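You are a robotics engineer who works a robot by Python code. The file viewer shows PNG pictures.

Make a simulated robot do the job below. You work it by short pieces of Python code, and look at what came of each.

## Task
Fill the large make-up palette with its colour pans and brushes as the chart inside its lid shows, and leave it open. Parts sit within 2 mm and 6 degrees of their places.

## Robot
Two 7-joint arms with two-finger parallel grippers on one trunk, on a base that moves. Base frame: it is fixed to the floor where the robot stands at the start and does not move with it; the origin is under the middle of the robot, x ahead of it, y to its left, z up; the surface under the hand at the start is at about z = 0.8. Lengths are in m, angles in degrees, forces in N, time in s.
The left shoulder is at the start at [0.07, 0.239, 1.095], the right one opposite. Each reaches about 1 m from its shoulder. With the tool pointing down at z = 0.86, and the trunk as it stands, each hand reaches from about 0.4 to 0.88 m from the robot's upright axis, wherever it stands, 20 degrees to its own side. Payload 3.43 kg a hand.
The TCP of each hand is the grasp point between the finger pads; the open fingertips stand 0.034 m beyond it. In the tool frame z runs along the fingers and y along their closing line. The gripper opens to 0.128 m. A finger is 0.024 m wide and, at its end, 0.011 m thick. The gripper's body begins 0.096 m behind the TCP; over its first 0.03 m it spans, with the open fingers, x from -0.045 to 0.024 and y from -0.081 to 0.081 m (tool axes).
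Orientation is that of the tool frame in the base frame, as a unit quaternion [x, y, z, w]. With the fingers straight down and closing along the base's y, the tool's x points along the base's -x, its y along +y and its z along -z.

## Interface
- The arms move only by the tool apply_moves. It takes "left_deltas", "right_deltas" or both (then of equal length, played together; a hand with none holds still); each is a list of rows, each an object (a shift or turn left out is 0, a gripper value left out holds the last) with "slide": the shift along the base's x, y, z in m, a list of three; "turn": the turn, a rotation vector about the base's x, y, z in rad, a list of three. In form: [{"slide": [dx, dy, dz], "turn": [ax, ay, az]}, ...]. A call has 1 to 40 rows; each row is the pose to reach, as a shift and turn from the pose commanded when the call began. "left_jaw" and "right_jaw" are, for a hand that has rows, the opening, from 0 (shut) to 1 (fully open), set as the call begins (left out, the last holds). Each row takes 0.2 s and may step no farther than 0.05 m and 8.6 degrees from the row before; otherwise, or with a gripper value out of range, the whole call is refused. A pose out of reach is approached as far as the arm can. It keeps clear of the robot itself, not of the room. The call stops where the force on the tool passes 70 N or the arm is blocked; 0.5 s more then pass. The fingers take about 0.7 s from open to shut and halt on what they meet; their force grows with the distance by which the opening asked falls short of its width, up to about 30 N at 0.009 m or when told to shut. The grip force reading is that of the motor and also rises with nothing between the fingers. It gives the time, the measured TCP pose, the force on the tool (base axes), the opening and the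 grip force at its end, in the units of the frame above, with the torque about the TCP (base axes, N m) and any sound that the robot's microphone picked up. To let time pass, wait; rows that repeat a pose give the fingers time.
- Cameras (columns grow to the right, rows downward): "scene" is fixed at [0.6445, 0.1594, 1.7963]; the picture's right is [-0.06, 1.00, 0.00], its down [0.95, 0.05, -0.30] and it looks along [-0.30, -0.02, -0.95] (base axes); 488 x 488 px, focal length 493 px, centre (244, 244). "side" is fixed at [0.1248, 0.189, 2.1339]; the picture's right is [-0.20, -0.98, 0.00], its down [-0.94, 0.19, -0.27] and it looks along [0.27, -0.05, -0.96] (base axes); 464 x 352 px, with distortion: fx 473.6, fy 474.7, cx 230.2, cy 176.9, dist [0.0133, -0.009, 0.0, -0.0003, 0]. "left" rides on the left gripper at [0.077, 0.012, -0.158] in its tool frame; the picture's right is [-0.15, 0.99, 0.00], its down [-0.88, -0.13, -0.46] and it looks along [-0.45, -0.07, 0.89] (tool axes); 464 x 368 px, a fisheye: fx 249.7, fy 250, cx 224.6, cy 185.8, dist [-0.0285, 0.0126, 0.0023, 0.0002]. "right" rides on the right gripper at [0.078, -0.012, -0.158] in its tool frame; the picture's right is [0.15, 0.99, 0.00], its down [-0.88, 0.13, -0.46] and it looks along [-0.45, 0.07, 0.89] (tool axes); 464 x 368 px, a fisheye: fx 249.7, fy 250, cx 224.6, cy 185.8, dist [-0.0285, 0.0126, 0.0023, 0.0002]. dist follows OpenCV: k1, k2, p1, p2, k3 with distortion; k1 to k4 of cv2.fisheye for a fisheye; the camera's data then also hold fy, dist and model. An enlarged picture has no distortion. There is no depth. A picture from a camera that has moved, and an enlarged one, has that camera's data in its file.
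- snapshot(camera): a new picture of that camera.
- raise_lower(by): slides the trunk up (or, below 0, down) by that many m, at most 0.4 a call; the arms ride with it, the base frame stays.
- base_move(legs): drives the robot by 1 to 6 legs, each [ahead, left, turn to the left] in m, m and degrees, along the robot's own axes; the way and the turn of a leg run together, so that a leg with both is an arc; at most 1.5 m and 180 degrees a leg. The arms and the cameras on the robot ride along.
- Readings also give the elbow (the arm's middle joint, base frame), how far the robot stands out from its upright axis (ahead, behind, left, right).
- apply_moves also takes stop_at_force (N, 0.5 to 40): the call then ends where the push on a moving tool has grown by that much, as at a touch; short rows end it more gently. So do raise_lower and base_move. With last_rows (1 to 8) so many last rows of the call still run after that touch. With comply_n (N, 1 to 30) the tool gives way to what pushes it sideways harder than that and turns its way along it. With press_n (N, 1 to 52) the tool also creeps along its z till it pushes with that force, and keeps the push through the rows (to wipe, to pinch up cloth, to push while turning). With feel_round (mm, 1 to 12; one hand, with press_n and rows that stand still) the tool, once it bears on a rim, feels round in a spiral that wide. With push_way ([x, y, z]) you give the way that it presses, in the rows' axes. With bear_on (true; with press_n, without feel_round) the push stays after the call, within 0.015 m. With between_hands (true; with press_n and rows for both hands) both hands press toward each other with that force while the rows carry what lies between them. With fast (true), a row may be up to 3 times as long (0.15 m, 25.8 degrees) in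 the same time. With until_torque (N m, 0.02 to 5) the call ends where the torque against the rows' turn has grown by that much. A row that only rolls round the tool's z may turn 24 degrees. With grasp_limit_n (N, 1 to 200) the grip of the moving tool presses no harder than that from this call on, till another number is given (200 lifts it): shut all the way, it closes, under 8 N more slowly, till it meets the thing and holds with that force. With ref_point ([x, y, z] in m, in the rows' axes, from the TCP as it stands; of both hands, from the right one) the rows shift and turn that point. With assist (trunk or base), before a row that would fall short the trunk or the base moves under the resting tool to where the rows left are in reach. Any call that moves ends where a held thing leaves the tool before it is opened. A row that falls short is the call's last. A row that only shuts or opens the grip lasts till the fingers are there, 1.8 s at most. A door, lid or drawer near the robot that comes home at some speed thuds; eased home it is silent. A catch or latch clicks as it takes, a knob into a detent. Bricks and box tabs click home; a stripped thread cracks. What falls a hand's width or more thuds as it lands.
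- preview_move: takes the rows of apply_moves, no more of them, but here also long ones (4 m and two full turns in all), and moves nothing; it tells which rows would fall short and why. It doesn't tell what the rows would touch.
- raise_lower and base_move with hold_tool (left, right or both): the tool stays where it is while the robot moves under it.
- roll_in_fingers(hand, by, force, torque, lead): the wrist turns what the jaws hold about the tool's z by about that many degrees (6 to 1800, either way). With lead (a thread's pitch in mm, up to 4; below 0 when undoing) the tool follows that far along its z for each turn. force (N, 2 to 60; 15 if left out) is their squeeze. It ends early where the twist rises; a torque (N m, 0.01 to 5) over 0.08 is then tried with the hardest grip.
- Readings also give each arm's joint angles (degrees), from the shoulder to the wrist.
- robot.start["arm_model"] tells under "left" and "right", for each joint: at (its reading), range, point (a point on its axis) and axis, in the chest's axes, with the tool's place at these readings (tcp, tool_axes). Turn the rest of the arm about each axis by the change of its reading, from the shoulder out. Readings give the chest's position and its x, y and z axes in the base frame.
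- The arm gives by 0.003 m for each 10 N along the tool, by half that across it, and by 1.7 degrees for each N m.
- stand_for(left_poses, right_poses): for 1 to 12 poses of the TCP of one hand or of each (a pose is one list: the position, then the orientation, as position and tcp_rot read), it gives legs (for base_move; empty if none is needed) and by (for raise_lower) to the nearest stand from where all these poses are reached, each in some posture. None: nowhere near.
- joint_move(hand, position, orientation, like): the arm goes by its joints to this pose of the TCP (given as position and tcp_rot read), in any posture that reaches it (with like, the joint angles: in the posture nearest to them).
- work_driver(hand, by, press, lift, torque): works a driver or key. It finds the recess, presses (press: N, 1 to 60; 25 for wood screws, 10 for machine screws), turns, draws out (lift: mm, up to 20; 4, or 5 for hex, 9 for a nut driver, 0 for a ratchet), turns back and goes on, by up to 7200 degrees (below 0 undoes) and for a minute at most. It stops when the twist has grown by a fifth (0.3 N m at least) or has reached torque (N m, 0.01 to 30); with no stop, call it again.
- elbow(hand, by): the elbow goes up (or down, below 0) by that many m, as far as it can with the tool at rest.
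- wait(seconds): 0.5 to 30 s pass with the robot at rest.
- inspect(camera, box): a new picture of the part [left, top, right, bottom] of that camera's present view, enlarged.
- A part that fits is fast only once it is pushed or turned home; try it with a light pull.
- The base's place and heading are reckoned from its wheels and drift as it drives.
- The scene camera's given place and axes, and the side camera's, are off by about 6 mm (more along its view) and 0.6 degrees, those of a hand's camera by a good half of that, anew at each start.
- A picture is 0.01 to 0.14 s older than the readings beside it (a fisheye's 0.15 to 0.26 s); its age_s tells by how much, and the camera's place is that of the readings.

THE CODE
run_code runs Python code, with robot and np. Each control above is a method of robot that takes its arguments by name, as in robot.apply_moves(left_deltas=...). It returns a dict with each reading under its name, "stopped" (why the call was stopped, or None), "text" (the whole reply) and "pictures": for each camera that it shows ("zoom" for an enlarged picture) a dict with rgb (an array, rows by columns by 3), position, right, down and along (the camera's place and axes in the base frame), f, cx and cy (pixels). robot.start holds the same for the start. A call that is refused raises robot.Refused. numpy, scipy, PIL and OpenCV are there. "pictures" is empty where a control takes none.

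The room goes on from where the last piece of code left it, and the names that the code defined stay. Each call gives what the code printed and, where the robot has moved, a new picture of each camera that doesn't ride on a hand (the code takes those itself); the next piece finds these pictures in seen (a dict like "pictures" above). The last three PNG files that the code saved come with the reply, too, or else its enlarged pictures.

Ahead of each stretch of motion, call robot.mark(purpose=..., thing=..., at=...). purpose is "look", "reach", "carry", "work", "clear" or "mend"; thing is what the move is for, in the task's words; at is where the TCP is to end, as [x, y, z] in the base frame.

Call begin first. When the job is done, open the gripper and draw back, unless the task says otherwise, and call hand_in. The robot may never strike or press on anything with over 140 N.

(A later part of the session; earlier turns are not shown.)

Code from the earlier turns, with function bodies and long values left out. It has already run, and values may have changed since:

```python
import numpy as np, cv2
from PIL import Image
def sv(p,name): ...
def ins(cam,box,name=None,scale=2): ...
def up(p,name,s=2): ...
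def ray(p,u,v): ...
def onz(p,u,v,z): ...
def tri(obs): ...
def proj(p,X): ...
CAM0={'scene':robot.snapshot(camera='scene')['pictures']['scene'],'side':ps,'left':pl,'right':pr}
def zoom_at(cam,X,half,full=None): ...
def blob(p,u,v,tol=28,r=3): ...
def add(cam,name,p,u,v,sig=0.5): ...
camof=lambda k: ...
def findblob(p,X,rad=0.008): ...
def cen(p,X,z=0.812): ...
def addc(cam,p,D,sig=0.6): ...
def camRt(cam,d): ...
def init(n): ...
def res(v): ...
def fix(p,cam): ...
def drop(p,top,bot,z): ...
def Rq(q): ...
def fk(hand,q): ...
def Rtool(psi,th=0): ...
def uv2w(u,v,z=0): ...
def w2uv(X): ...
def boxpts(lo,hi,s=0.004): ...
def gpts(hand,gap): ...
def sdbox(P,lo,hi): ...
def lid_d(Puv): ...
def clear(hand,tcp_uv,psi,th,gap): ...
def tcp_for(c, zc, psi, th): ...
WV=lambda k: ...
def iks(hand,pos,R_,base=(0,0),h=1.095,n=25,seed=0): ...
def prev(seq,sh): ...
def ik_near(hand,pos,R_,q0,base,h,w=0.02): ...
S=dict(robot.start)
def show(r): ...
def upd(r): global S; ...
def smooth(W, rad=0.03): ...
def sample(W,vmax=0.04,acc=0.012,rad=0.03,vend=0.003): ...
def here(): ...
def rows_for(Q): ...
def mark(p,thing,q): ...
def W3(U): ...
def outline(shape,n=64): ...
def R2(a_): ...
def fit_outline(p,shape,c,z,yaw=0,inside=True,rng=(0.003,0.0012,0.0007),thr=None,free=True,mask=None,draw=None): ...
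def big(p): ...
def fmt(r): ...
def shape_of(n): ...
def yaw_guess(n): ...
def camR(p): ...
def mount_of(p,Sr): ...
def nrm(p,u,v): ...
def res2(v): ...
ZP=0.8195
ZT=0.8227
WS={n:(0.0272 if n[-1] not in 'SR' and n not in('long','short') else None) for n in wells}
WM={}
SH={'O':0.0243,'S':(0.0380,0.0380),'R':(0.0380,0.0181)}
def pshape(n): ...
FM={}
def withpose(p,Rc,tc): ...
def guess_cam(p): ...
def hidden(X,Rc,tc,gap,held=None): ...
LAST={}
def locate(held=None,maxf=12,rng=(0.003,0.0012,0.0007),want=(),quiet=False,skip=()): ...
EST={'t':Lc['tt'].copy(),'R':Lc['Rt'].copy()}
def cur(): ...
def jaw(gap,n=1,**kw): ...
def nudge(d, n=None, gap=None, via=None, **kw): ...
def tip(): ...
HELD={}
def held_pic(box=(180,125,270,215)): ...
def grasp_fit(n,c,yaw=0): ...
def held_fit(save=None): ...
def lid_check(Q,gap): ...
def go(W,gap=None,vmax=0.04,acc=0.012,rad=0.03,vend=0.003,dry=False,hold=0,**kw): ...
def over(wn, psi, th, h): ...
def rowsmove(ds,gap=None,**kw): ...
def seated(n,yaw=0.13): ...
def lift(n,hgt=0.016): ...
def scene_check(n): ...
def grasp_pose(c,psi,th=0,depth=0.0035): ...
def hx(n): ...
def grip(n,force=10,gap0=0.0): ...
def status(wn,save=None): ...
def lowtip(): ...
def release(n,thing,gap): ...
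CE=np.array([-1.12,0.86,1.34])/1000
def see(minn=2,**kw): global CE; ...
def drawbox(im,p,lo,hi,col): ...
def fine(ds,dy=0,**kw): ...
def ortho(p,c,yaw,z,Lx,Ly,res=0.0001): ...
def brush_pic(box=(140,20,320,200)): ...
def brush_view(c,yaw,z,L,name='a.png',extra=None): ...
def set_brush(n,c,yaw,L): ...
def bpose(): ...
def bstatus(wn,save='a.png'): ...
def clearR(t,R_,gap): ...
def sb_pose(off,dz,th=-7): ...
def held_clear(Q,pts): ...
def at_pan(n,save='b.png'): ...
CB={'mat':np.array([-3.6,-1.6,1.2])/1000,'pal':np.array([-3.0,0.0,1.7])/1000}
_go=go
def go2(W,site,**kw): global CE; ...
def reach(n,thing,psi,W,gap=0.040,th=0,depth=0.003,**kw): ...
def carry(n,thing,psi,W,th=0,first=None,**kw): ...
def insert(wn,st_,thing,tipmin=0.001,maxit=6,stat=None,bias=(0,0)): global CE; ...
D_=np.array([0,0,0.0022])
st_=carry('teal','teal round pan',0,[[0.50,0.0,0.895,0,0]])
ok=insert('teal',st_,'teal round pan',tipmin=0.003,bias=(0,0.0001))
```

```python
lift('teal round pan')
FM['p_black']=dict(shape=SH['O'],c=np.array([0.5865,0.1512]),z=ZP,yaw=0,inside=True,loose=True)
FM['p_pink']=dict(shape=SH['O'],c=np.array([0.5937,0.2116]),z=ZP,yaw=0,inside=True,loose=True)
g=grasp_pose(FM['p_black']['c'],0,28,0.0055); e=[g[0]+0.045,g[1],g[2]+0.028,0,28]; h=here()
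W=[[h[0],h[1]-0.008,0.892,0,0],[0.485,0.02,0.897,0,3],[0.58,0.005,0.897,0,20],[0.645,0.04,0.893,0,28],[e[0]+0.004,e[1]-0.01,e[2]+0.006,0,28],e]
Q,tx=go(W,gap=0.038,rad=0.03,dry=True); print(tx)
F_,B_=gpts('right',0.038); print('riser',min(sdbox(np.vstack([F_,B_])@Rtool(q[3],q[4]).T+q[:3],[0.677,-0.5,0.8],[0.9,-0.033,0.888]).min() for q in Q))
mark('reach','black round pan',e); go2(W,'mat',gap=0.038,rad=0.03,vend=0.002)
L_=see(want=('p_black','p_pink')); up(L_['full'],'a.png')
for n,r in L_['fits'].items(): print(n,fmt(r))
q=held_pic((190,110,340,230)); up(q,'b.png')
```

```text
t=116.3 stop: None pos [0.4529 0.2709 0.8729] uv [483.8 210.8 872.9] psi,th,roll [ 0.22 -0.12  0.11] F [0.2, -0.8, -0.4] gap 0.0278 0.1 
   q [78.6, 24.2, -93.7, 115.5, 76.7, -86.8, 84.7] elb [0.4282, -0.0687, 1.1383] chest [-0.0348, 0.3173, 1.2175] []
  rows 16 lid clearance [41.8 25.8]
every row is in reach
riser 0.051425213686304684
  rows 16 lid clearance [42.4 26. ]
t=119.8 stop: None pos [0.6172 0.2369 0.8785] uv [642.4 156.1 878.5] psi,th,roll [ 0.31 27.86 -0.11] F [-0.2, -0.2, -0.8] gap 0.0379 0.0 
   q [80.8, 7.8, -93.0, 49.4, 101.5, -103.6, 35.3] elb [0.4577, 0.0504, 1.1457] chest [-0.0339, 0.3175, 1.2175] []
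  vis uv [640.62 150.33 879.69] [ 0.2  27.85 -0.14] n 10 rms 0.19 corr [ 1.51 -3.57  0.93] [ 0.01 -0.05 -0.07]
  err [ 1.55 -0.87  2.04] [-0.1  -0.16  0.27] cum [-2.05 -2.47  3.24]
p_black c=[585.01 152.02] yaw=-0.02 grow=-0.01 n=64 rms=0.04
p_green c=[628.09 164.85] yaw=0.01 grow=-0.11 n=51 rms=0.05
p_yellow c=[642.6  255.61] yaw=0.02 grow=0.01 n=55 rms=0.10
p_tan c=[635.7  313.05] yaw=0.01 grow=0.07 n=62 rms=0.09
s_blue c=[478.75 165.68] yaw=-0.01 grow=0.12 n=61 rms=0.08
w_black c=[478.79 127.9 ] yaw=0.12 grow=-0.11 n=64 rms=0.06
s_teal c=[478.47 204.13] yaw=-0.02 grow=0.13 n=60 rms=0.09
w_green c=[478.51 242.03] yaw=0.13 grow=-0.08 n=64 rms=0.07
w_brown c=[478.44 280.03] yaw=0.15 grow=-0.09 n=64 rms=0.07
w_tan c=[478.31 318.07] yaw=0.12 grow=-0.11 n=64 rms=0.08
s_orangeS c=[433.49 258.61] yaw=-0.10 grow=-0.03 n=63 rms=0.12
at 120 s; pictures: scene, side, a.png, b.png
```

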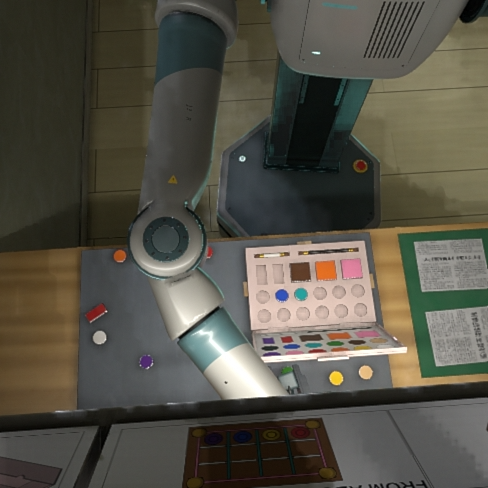

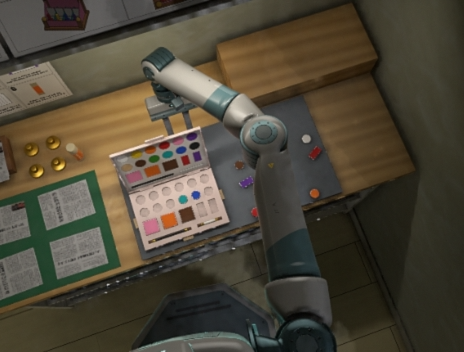

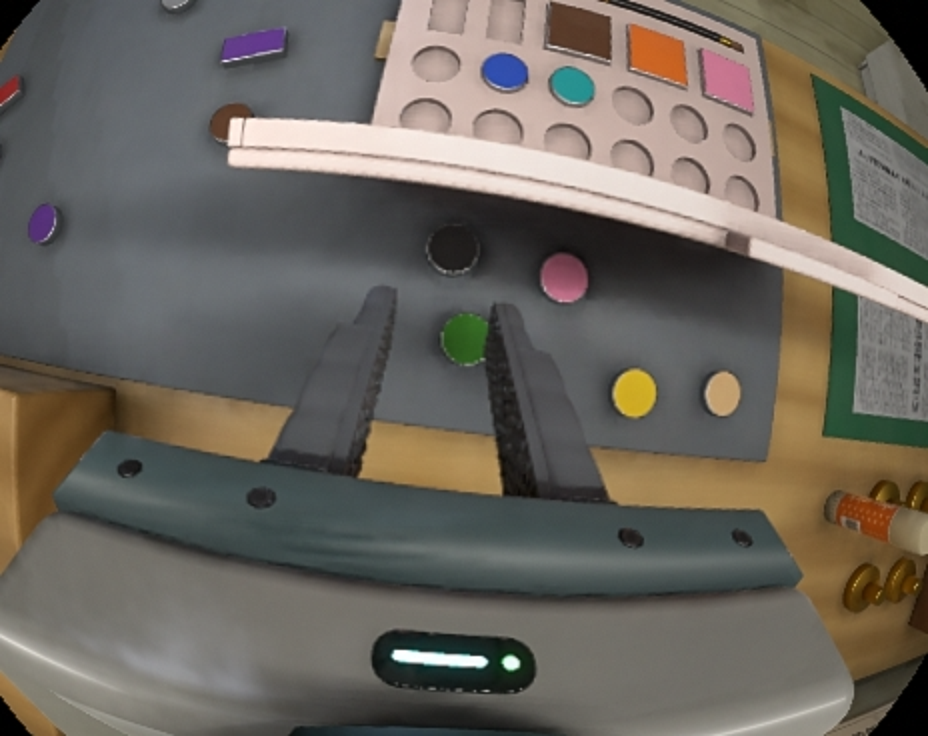

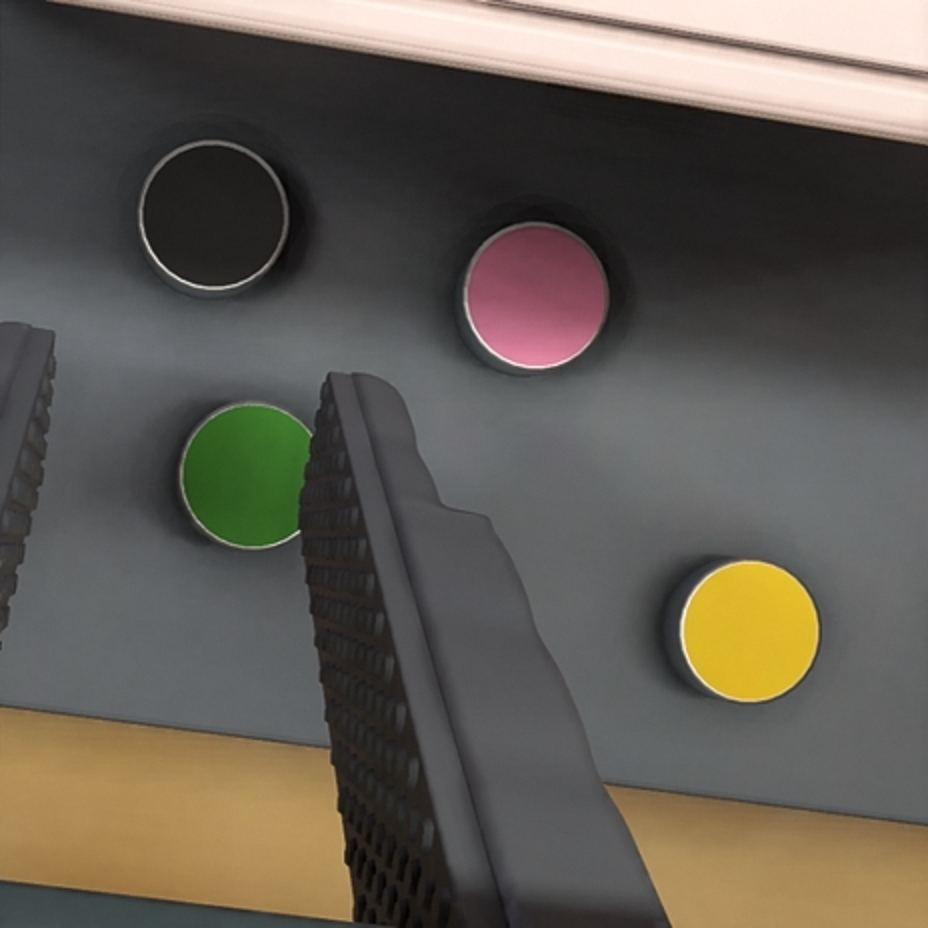

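```python
X=w2uv(onz(q,536/2,295/2,ZP)); r=fit_outline(q,SH['O'],X,ZP); print('pink',fmt(r)); FM['p_pink'].update(c=r['c'],loose=False)
FM['p_black'].update(c=L_['fits']['p_black']['c'],loose=False)
FM['s_blue']['c']=np.array([0.47875,0.16568])
def lean_pose(c,psi,th,depth,past=0.003):
    R_=Rtool(psi,th); a_=np.array([np.cos(np.radians(psi)),np.sin(np.radians(psi))])
    return list(np.r_[np.array(c)+past*a_,ZP-depth]-R_@[-0.012,0,0.034])+[psi,th]
e=lean_pose(FM['p_black']['c'],0,28,0.0052); print(e,clearR(np.array(e[:3]),Rtool(0,28),0.038))
W=[[e[0]+0.009,e[1],e[2]+0.019,0,28],e]
mark('reach','black round pan',e); go2(W,'mat',vmax=0.015,acc=0.006,rad=0.012,vend=0.0006,hold=1)
def corner(n):
    C=w2uv(EST['t']+EST['R']@[-0.012,0,0.034]); rel=(C[:2]-FM['p_'+n]['c'])@R2(here()[3]); print('  low corner past centre',(rel*1000).round(2),'depth %.2f'%((ZP-C[2])*1000)); return rel,ZP-C[2]
L_=see(); corner('black'); up(L_['full'],'a.png')
```

```text
pink c=[590.03 209.47] yaw=0.05 grow=0.01 n=46 rms=0.09
[np.float64(0.5933778460662973), np.float64(0.15202133449572372), np.float64(0.8499538769106343), 0, 28] (np.float64(0.012958801283650977), np.float64(0.012250576475217809), np.float64(0.0028000000000000247))
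  rows 8 lid clearance [13.6 12.9]
t=121.9 stop: None pos [0.5723 0.2341 0.8488] uv [597.5 159.  848.8] psi,th,roll [-0.17 27.83 -0.11] F [-0.6, 0.6, -0.2] gap 0.0379 0.1 
   q [77.6, 13.7, -92.4, 63.9, 100.5, -100.0, 44.2] elb [0.4446, 0.0064, 1.1269] chest [-0.034, 0.3175, 1.2175] []
  vis uv [594.68 153.46 849.52] [-0.33 27.89 -0.15] n 12 rms 0.08 corr [-0.25 -0.56 -1.17] [ 0.02 -0.04 -0.02]
  err [ 1.3   1.44 -0.44] [-0.12 -0.13 -0.26] cum [-2.3  -0.16  0.76]
  low corner past centre [4.36 1.41] depth 5.65
at 122 s; pictures: scene, side, a.png
```

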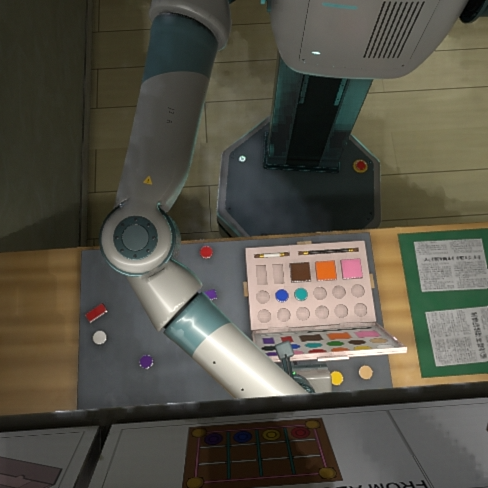

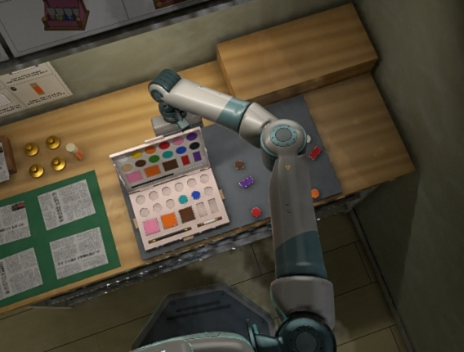

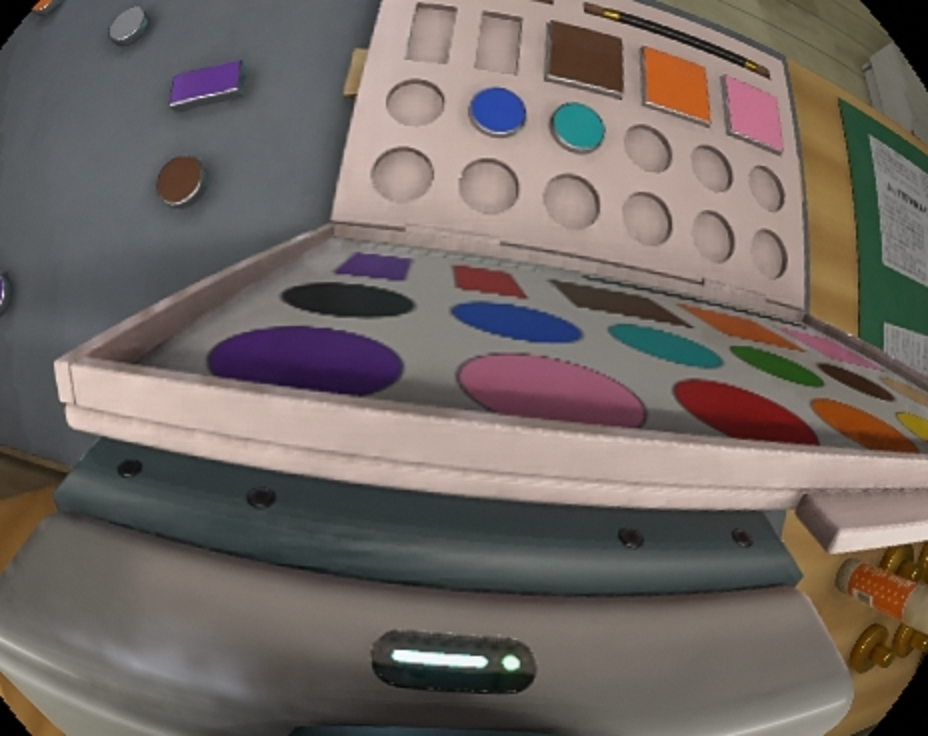

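```python
def blind_grip(n):
    jaw(0.0,grasp_limit_n=10); see(held=hx(n),skip=('p_'+n,)); corner(n); f=FM.pop('p_'+n); h=here()
    y=np.array([-np.sin(np.radians(h[3])),np.cos(np.radians(h[3]))]); c=f['c']+y*np.dot(tip()[:2]-f['c'],y)
    HELD.clear(); HELD.update(n=n,T=EST['R'].T@(uv2w(c[0],c[1],ZP)-EST['t']),dyaw=0.0,th=h[4]); print(HELD)
blind_grip('black'); h=here(); th=h[4]
e=over('black',-62,th,0.0022)
Wb=[[h[0]+0.014,h[1],h[2]+0.026,h[3],th],[0.63,0.06,0.893,-15,th],[0.585,0.005,0.895,-42,th],[0.49,0.02,0.895,-62,th],[e[0],e[1],e[2]+0.024,-62,th],e]
Q,tx=go(Wb,rad=0.025,dry=True); print(tx)
F_,B_=gpts('right',0.025)
def riser(Q): return round(1000*min(sdbox(np.vstack([F_,B_])@Rtool(q[3],q[4]).T+q[:3],[0.677,-0.5,0.8],[0.9,-0.033,0.888]).min() for q in Q))
print('riser',riser(Q))
```

```text
t=123.3 stop: None pos [0.5726 0.2337 0.8492] uv [597.8 158.6 849.2] psi,th,roll [-0.22 28.07  0.13] F [0.0, 0.0, 0.0] gap 0.0249 8.3 
   q [77.5, 13.7, -92.2, 63.6, 100.6, -100.1, 44.0] elb [0.4482, 0.0058, 1.1264] chest [-0.0341, 0.3174, 1.2175] []
  vis uv [594.63 153.29 849.6 ] [-0.26 28.08  0.04] n 12 rms 0.09 corr [-0.57  0.25 -0.46] [ 0.01 -0.03  0.1 ]
  err [-0.05 -0.18  0.08] [ 0.14  0.21 -0.02] cum [-2.35 -0.34  0.84]
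  low corner past centre [4.2  1.33] depth 5.55
{'n': 'black', 'T': array([-0.0057,  0.    ,  0.0311]), 'dyaw': 0.0, 'th': np.float64(28.07587022934564)}
  rows 17 lid clearance [14.4 13.8]
every row is in reach
riser 68
at 123 s; pictures: scene, side, 535_zoom.png, 536_zoom.png, 537_zoom.png
```

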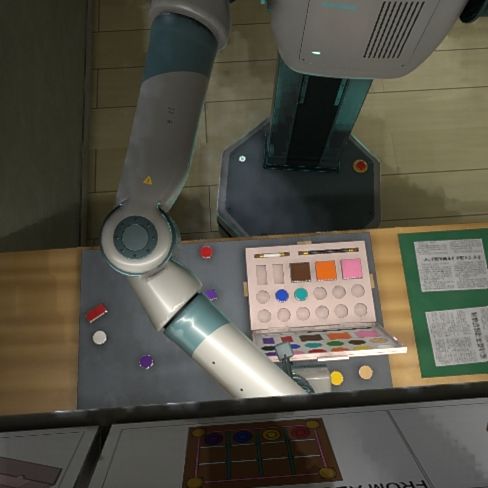

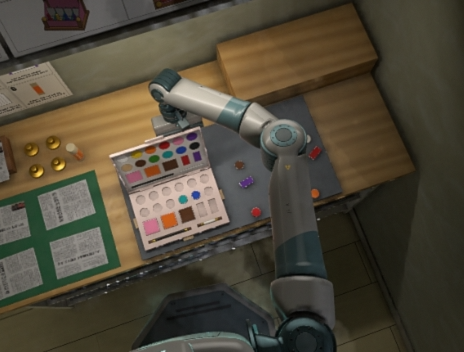

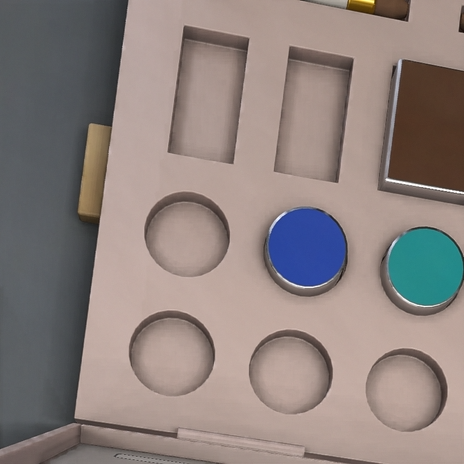

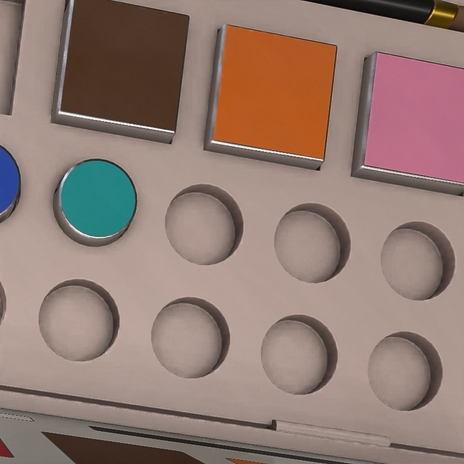

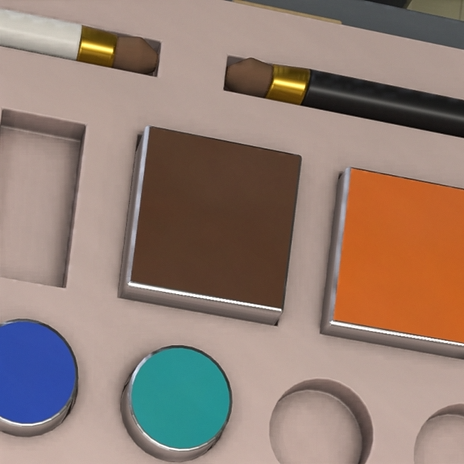

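```python
mark('carry','black round pan',e); go2(Wb,'pal',rad=0.025,acc=0.009,vend=0.0006,hold=1)
st_=status('black','a.png'); up(LAST['full'],'b.png')
```

```text
rows 19 lid clearance [14.5 13.8]
t=127.2 stop: None pos [0.4659 0.1855 0.8631] uv [485.8 124.4 863.1] psi,th,roll [-61.87  27.79   0.13] F [0.7, 0.0, -0.1] gap 0.0249 8.6 
   q [73.5, 43.1, -89.6, 106.5, 100.7, -70.6, 113.0] elb [0.3539, -0.1884, 1.1255] chest [-0.0356, 0.3178, 1.2177] []
  vis uv [484.5  119.27 864.18] [-62.01  27.84  -0.  ] n 12 rms 0.12 corr [-0.03  0.44  1.58] [-0.04 -0.01 -0.03]
  err [ 1.19 -0.1   1.19] [-0.19 -0.13 -0.01] cum [-1.81 -0.1   2.89]
  held c=[479.57 128.27] yaw=-62.01 grow=-0.04 n=64 rms=0.02 shift in hand [-0.47  0.62] bottom over tray 3.35
  >> to well [-0.77 -0.41] yaw 0.00 bottom 3.35
at 127 s; pictures: scene, side, a.png, b.png
```

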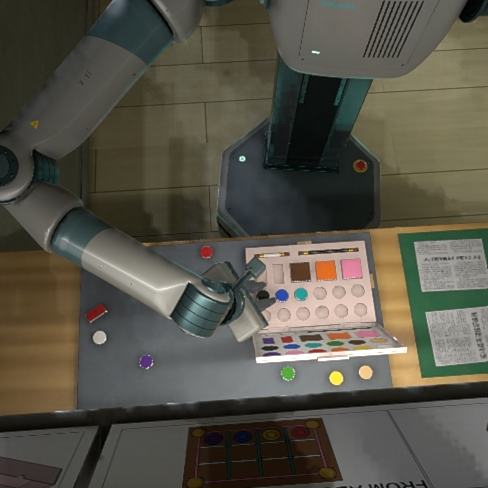

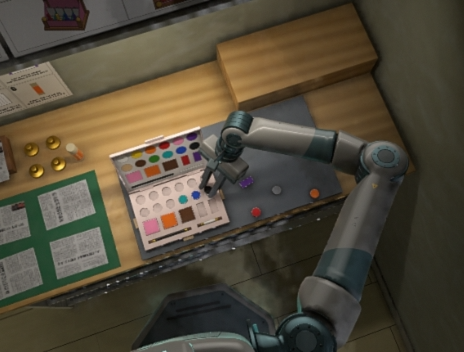

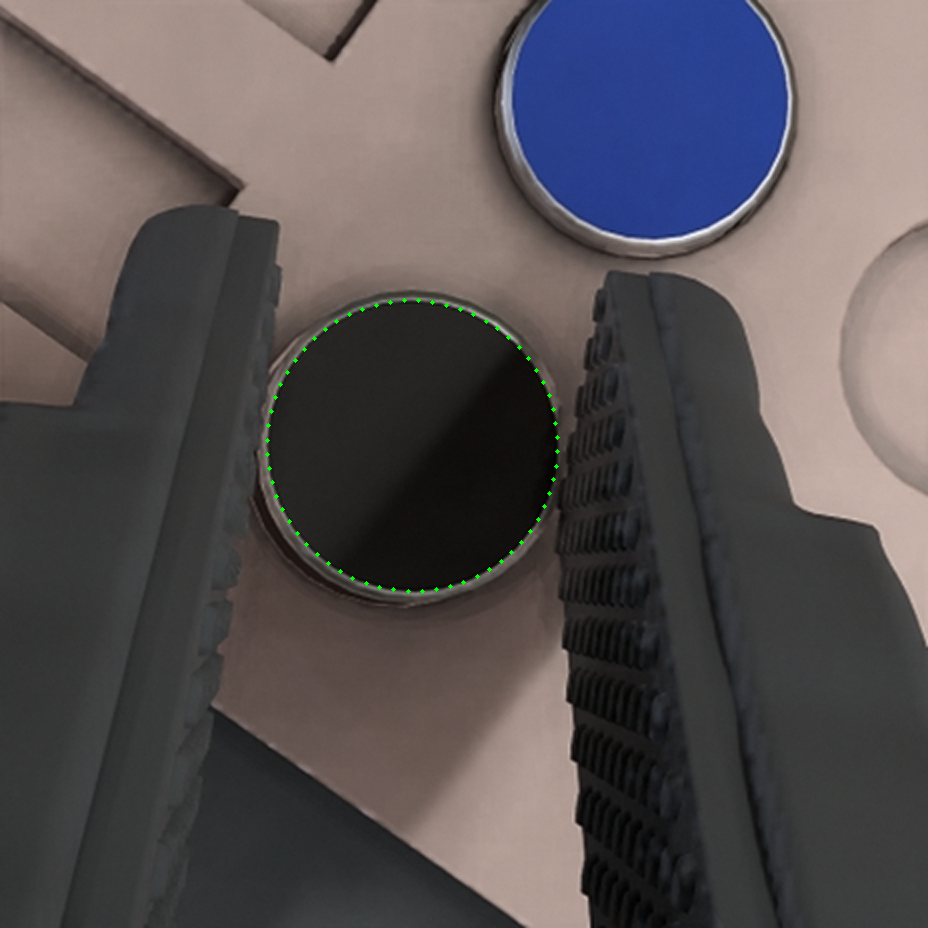

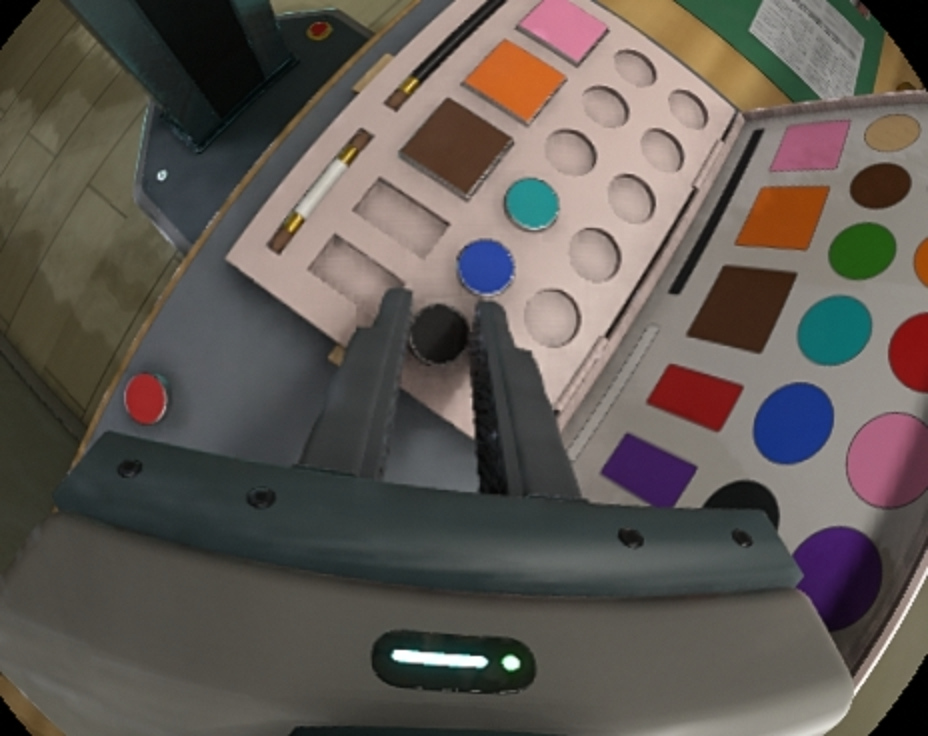

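```python
def retake(dz=0):
    q=held_pic(); X=w2uv(EST['t']+EST['R']@HELD['T']); r=fit_outline(q,pshape(HELD['n']),X,X[2]+dz,here()[3]+HELD['dyaw'],rng=(0.002,0.001,0.0007))
    HELD['T']=EST['R'].T@(uv2w(*r['c'],X[2]+dz)-EST['t']); return WM[HELD['n']]-r['c'],0,X[2]+dz-0.008-ZT
st_=retake(-0.0004); print(st_)
ok=insert('black',st_,'black round pan',tipmin=0.0006,bias=(0.0001,-0.0002),maxit=4); print(ok)
```

```text
(array([-0.0008, -0.0004]), 0, np.float64(0.0029484905781242965))
  move [-0.28 -0.68 -4.62] stop F [0.7, 2.2, -0.6] gap 0.0249
  vis uv [483.62 118.45 859.64] [-61.97  27.82   0.11] n 12 rms 0.11 corr [ 0.31  0.67 -3.29] [-0.02 -0.   -0.05]
  err [-0.61 -0.14 -0.95] [ 0.04 -0.1  -0.01] cum [-2.42 -0.25  1.94]
  held c=[478.7 127.7] yaw=-61.97 grow=-0.08 n=64 rms=0.07 shift in hand [-0.04  0.2 ] bottom over tray -1.60
  >> to well [0.1  0.16] yaw 0.00 bottom -1.60
  IN, bottom -1.60 tip 1.26
True
at 129 s; pictures: scene, side, a.png
```

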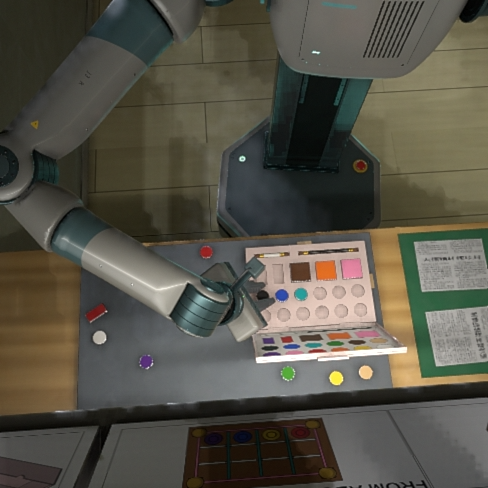

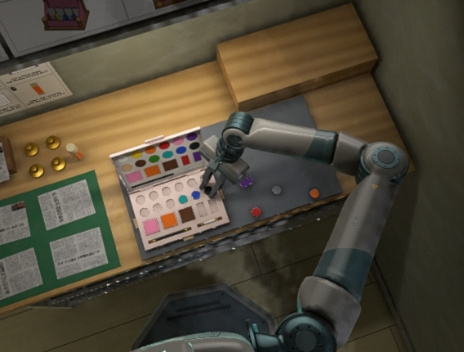

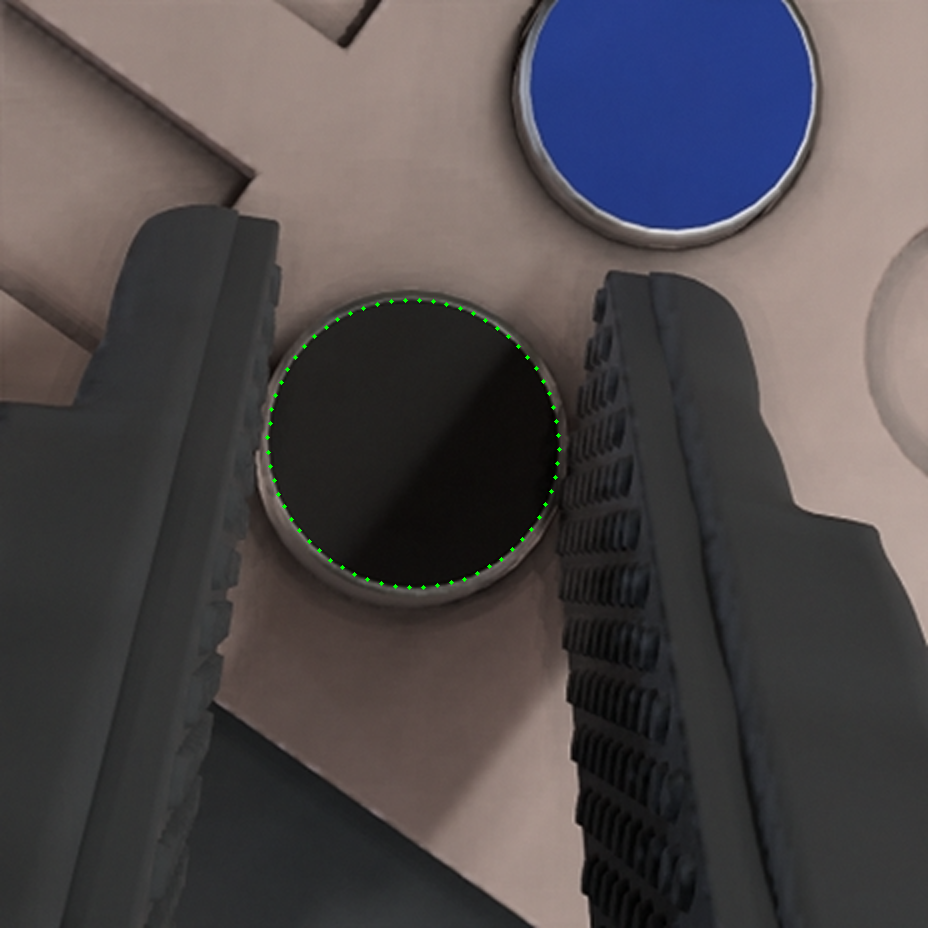

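```python
def overlay(wn,box=(195,140,255,200),name='a.png'):
    q=held_pic(box); im=big(q); im=np.clip(255*(im/255.)**0.7,0,255).astype(np.uint8); P,_=outline(WS[wn] if not np.isscalar(WS[wn]) else 0.0271,48)
    for u,v in 2*proj(q,W3(np.c_[WM[wn]+P,np.full(len(P),ZT)])): cv2.circle(im,(int(u),int(v)),2,(0,255,0),-1)
    Image.fromarray(im).save(name); return q
q=overlay('black')
u,v=proj(fix(CAM0['scene'],'scene'),uv2w(*WM['black'],ZT))[0]; ins('scene',[int(u)-20,int(v)-20,int(u)+20,int(v)+20],'b.png')
```

```text
at 129 s; pictures: a.png, b.png
```

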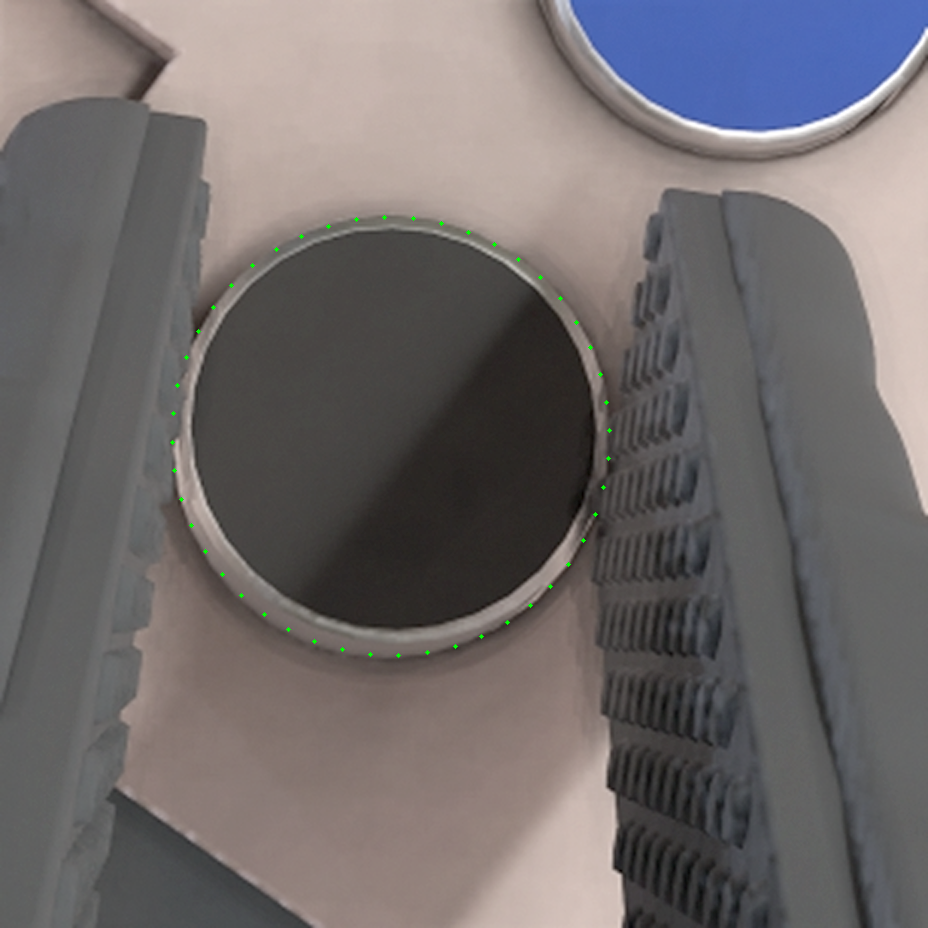

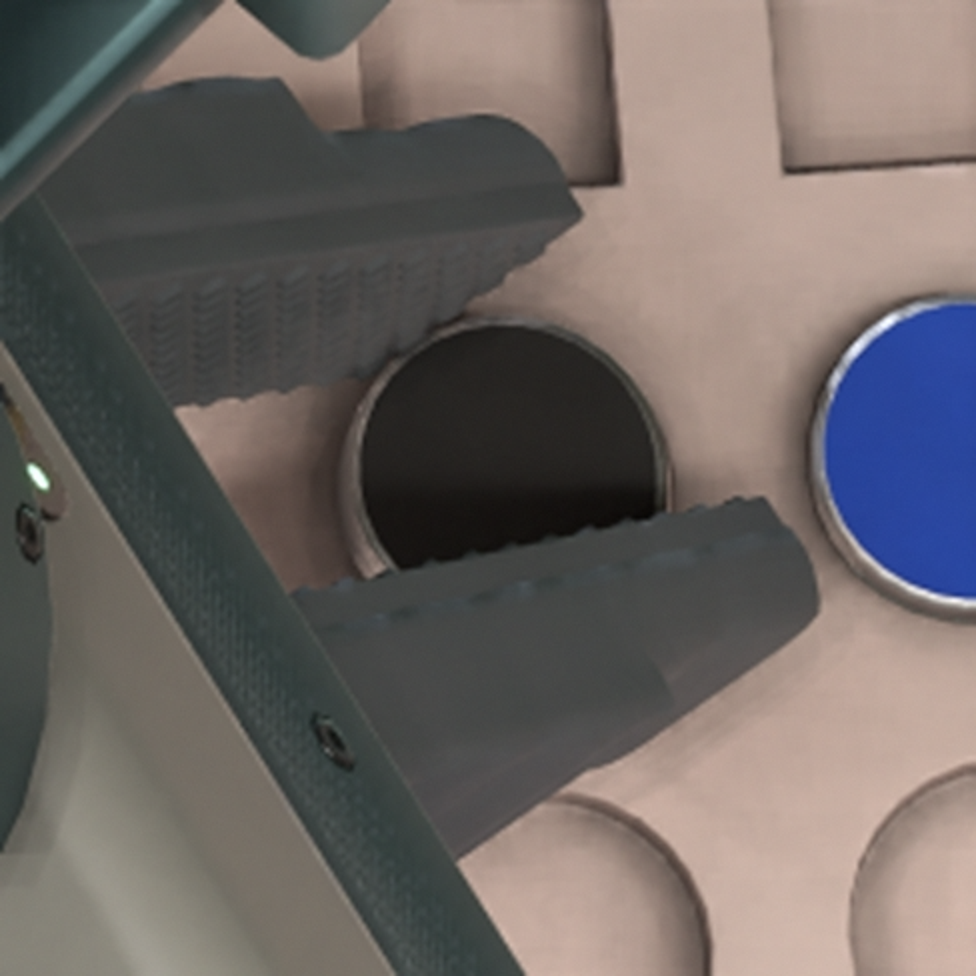

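```python
dv=np.array([-0.47,0.883])*0.001; ds=[np.r_[dv*0.6,0],np.r_[dv,-0.0002],np.r_[dv,-0.0006]]
mark('carry','black round pan',here()[:3]+ds[-1]); fine(ds,stop_at_force=5); st_=status('black'); overlay('black'); print(lowtip()*1000)
```

```text
move [-0.47  0.88 -0.6 ]  F [3.4, 0.7, -0.9] gap 0.0249
  vis uv [482.98 118.8  860.35] [-61.99  27.67   0.13] n 12 rms 0.12 corr [-0.96 -1.17  0.86] [-0.01 -0.01 -0.  ]
  err [-0.16 -0.52  1.32] [-0.11 -0.1  -0.03] cum [-2.58 -0.77  3.02]
  held c=[478.12 128.  ] yaw=-61.99 grow=-0.09 n=64 rms=0.08 shift in hand [-0.04  0.2 ] bottom over tray -0.91
  >> to well [ 0.68 -0.13] yaw 0.00 bottom -0.91
1.9706843718083622
at 130 s; pictures: scene, side, a.png
```

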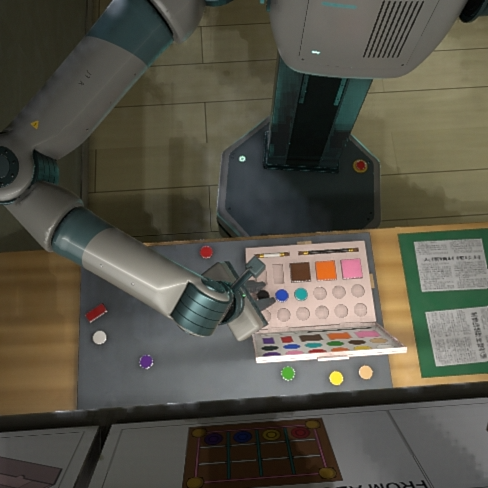

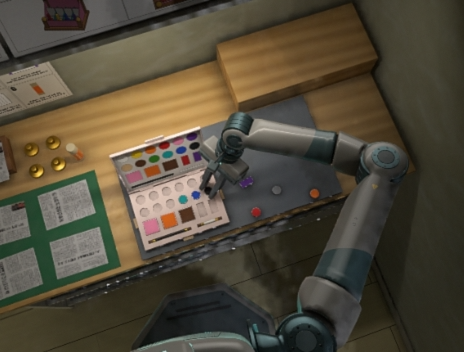

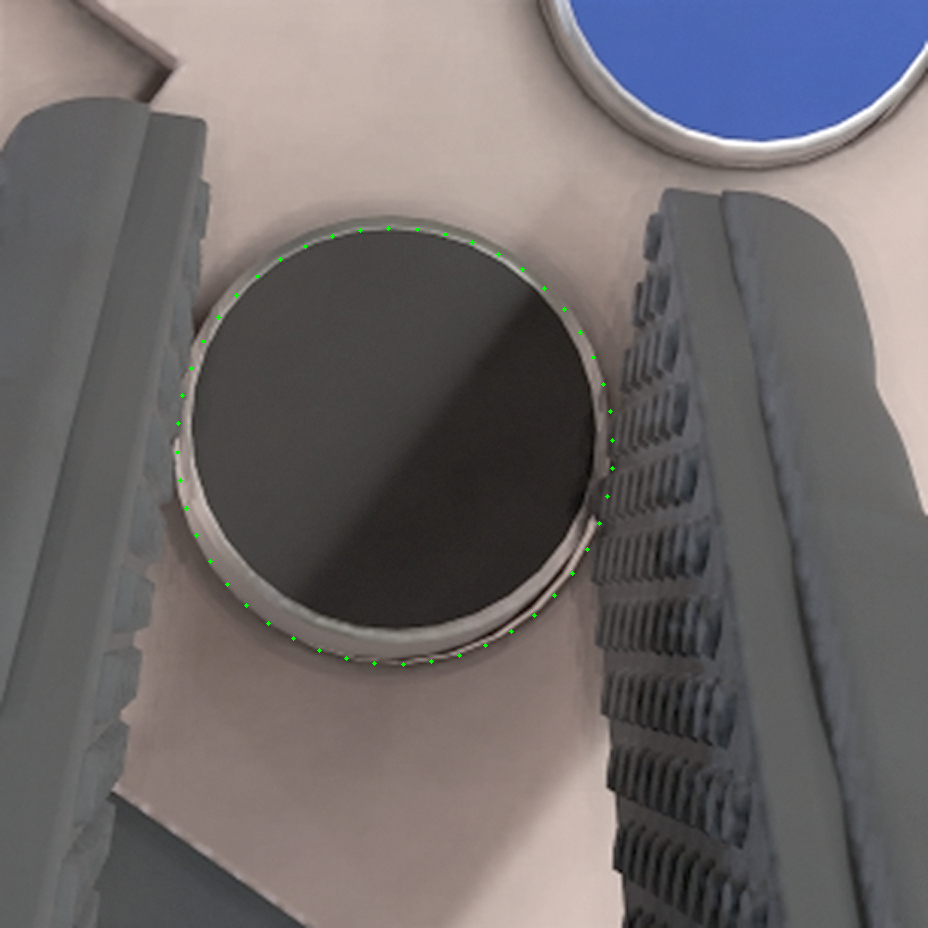

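```python
dv=np.array([0.0006,0.0002]); ds=[np.r_[dv*0.7,-0.0002],np.r_[dv,-0.0006],np.r_[dv,-0.001]]
mark('carry','black round pan',here()[:3]+ds[-1]); fine(ds,stop_at_force=6); st_=status('black'); overlay('black'); print(lowtip()*1000)
```

```text
move [ 0.6  0.2 -1. ]  F [1.6, -0.3, -0.4] gap 0.0249
  vis uv [483.13 119.53 858.7 ] [-61.94  27.74   0.09] n 12 rms 0.13 corr [ 0.77 -0.17 -0.51] [-0.02 -0.01 -0.02]
  err [-0.45  0.53 -0.66] [0.04 0.07 0.07] cum [-3.04 -0.25  2.36]
  held c=[478.21 128.74] yaw=-61.94 grow=-0.09 n=64 rms=0.08 shift in hand [-0.05  0.19] bottom over tray -2.56
  >> to well [ 0.59 -0.87] yaw 0.00 bottom -2.56
0.3193992412419133
at 131 s; pictures: scene, side, a.png
```

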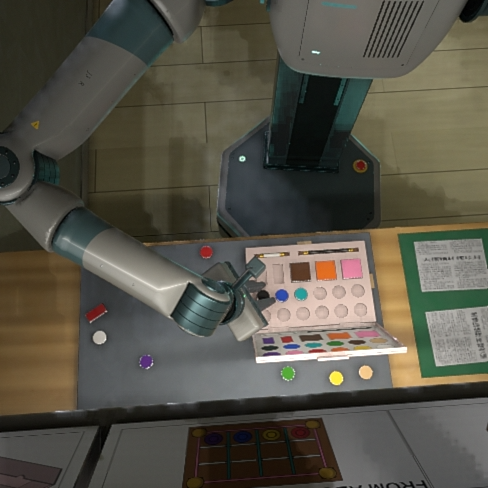

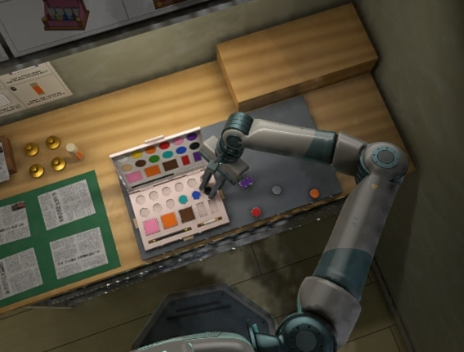

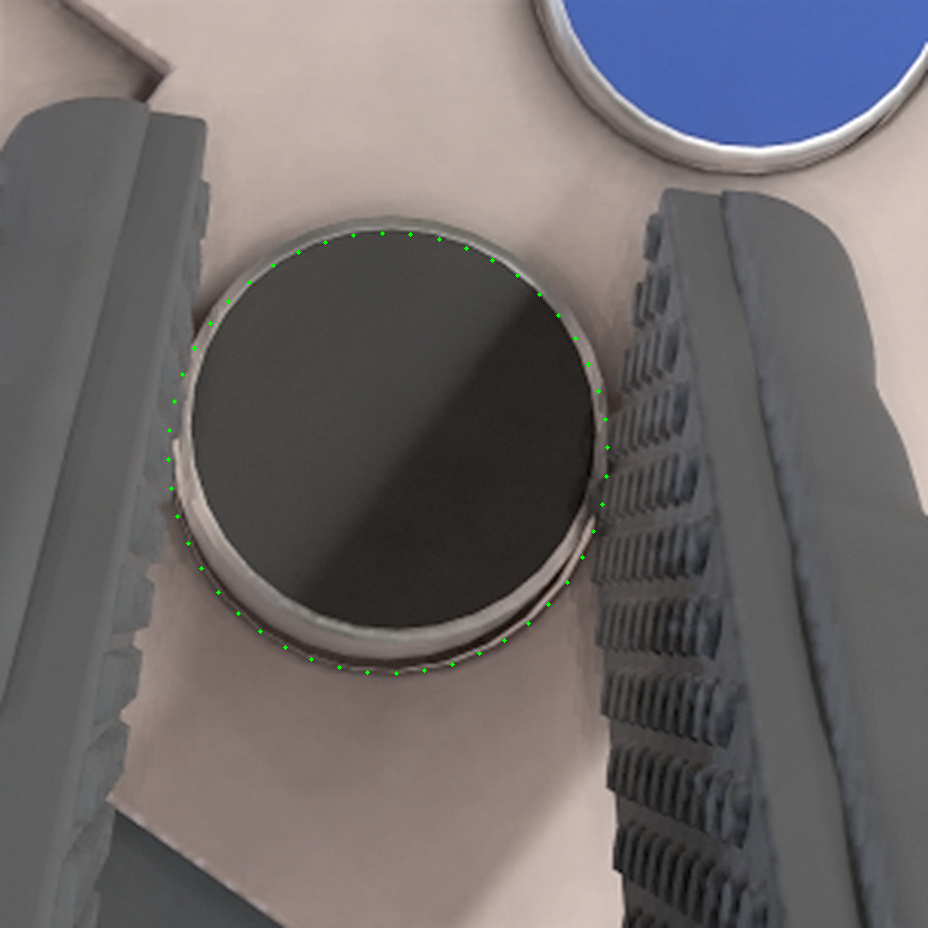

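```python
r=release('black','black round pan',0.031)
e=lean_pose(FM['p_pink']['c'],0,27.5,0.0052); print(e,clearR(np.array(e[:3]),Rtool(0,27.5),0.038))
h=here(); h[2]+=0.016; pre=[e[0]+0.02,e[1],e[2]+0.024,0,27.5]
Wp=[[h[0],h[1]-0.02,0.895,h[3],h[4]],[0.50,0.02,0.897,-60,28],[0.585,0.005,0.897,-40,28],[0.635,0.07,0.895,-10,28],[0.632,e[1]-0.005,0.888,0,27.5],[e[0]+0.009,e[1],e[2]+0.019,0,27.5],e]
Q=sample([h]+Wp,0.04,0.012,0.028,0.0006); print(len(Q),lid_check(Q,0.038),riser(Q))
```

```text
t=131.5 stop: None pos [0.4649 0.1847 0.8585] uv [484.7 123.8 858.5] psi,th,roll [-62.02  27.57  -0.06] F [0.1, -0.1, -0.3] gap 0.0309 0.0 
   q [73.0, 43.1, -89.6, 106.4, 100.3, -70.3, 112.9] elb [0.353, -0.1918, 1.1218] chest [-0.0356, 0.3178, 1.2177] []
  vis uv [482.91 119.49 858.83] [-61.97  27.76  -0.  ] n 12 rms 0.12 corr [ 0.52 -0.4  -0.33] [-0.01 -0.01  0.01]
  err [-0.22 -0.04  0.13] [-0.03  0.08  0.02] cum [-3.25 -0.29  2.49]
  seated black c=[478.6  127.69] yaw=0.15 grow=-0.04 n=64 rms=0.03 off [-0.2  -0.17]
[np.float64(0.598085997780251), np.float64(0.20947396988007327), np.float64(0.84999935168688), 0, 27.5] (np.float64(0.017574046592985882), np.float64(0.015725757750361856), np.float64(0.0028000000000000247))
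18 [17.6 15.7] 71
at 132 s; pictures: scene, side, a.png
```

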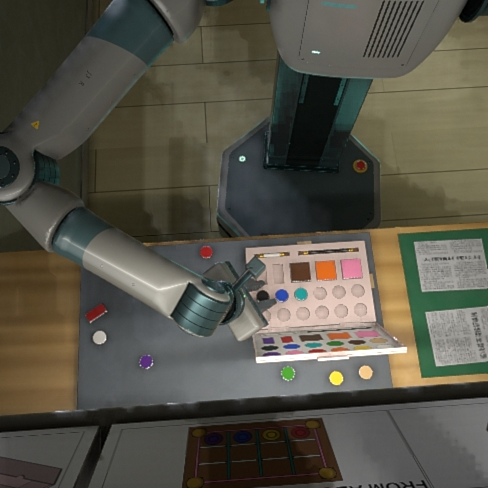

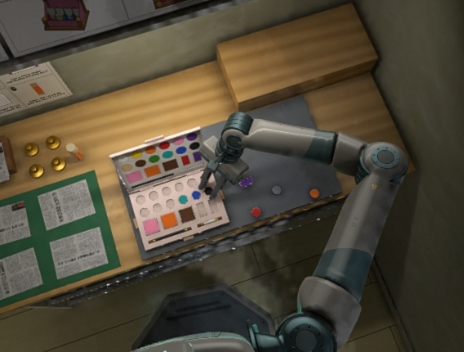

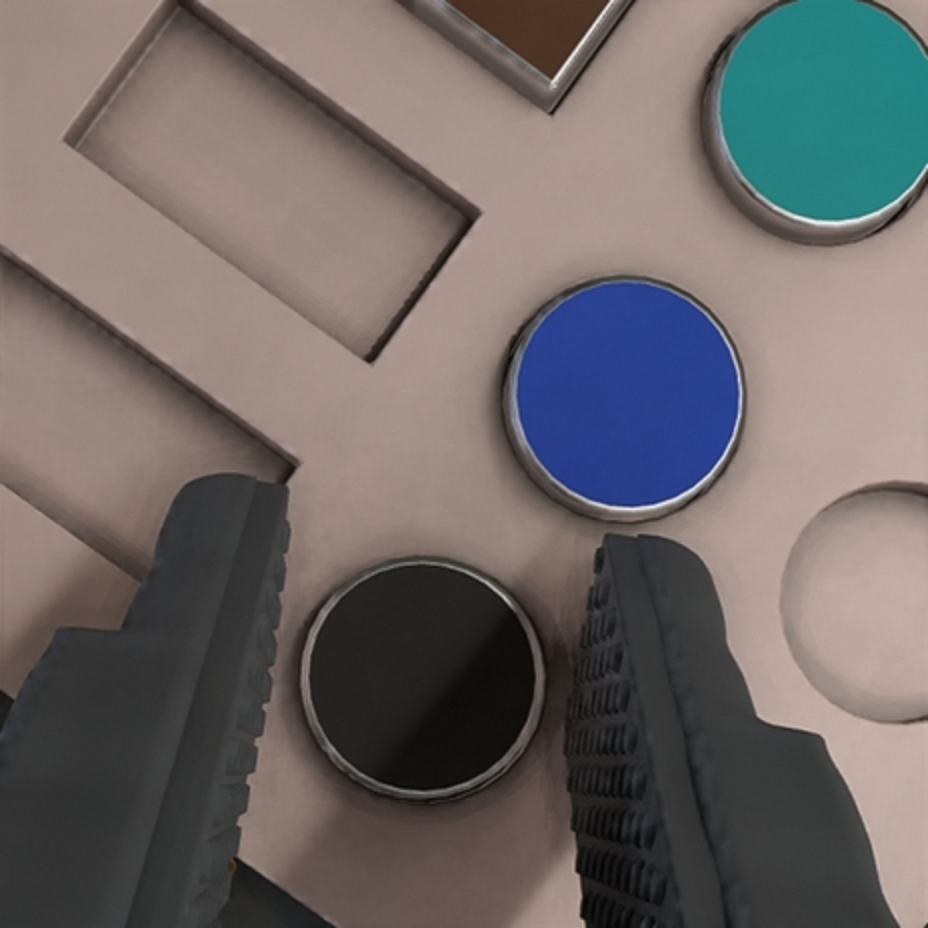

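```python
CB['back']=np.array([-2.4,-0.4,1.0])/1000
lift('black round pan'); h=here(); thp=26.5
e=lean_pose(FM['p_pink']['c'],0,thp,0.0052,0.0028)
Wp=[[h[0],h[1]-0.02,0.895,h[3],h[4]],[0.50,0.02,0.897,-60,28],[0.585,0.005,0.897,-40,28],[0.635,0.07,0.895,-10,28],[0.632,e[1]-0.005,0.888,0,thp],[e[0]+0.009,e[1],e[2]+0.019,0,thp],e]
mark('reach','pink round pan',e); go2(Wp,'back',gap=0.040,rad=0.028,vend=0.0006,hold=1)
L_=see(); corner('pink'); up(L_['full'],'a.png')
```

```text
t=132.7 stop: None pos [0.4638 0.1868 0.8753] uv [483.9 126.  875.3] psi,th,roll [-61.87  27.79   0.13] F [0.3, 0.5, -0.3] gap 0.0309 0.1 
   q [74.2, 43.4, -88.9, 107.4, 101.2, -71.4, 113.9] elb [0.3514, -0.1927, 1.1301] chest [-0.0356, 0.3178, 1.2177] []
  rows 19 lid clearance [16.  11.9]
t=136.6 stop: None pos [0.5672 0.2897 0.8505] uv [599.6 214.8 850.5] psi,th,roll [-0.04 26.77 -0.03] F [0.5, -0.6, 0.3] gap 0.0399 0.0 
   q [78.0, 8.2, -93.0, 61.8, 101.2, -98.3, 47.2] elb [0.4505, 0.0482, 1.1257] chest [-0.0349, 0.318, 1.2165] []
  vis uv [597.75 209.2  851.31] [-0.08 26.81  0.1 ] n 12 rms 0.04 corr [-0.86 -0.23  2.47] [-0.03 -0.01 -0.05]
  err [ 0.48 -0.27  1.23] [ 0.05  0.32 -0.12] cum [-1.92 -0.67  2.23]
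  low corner past centre [ 3.09 -0.2 ] depth 3.95
at 137 s; pictures: scene, side, a.png
```

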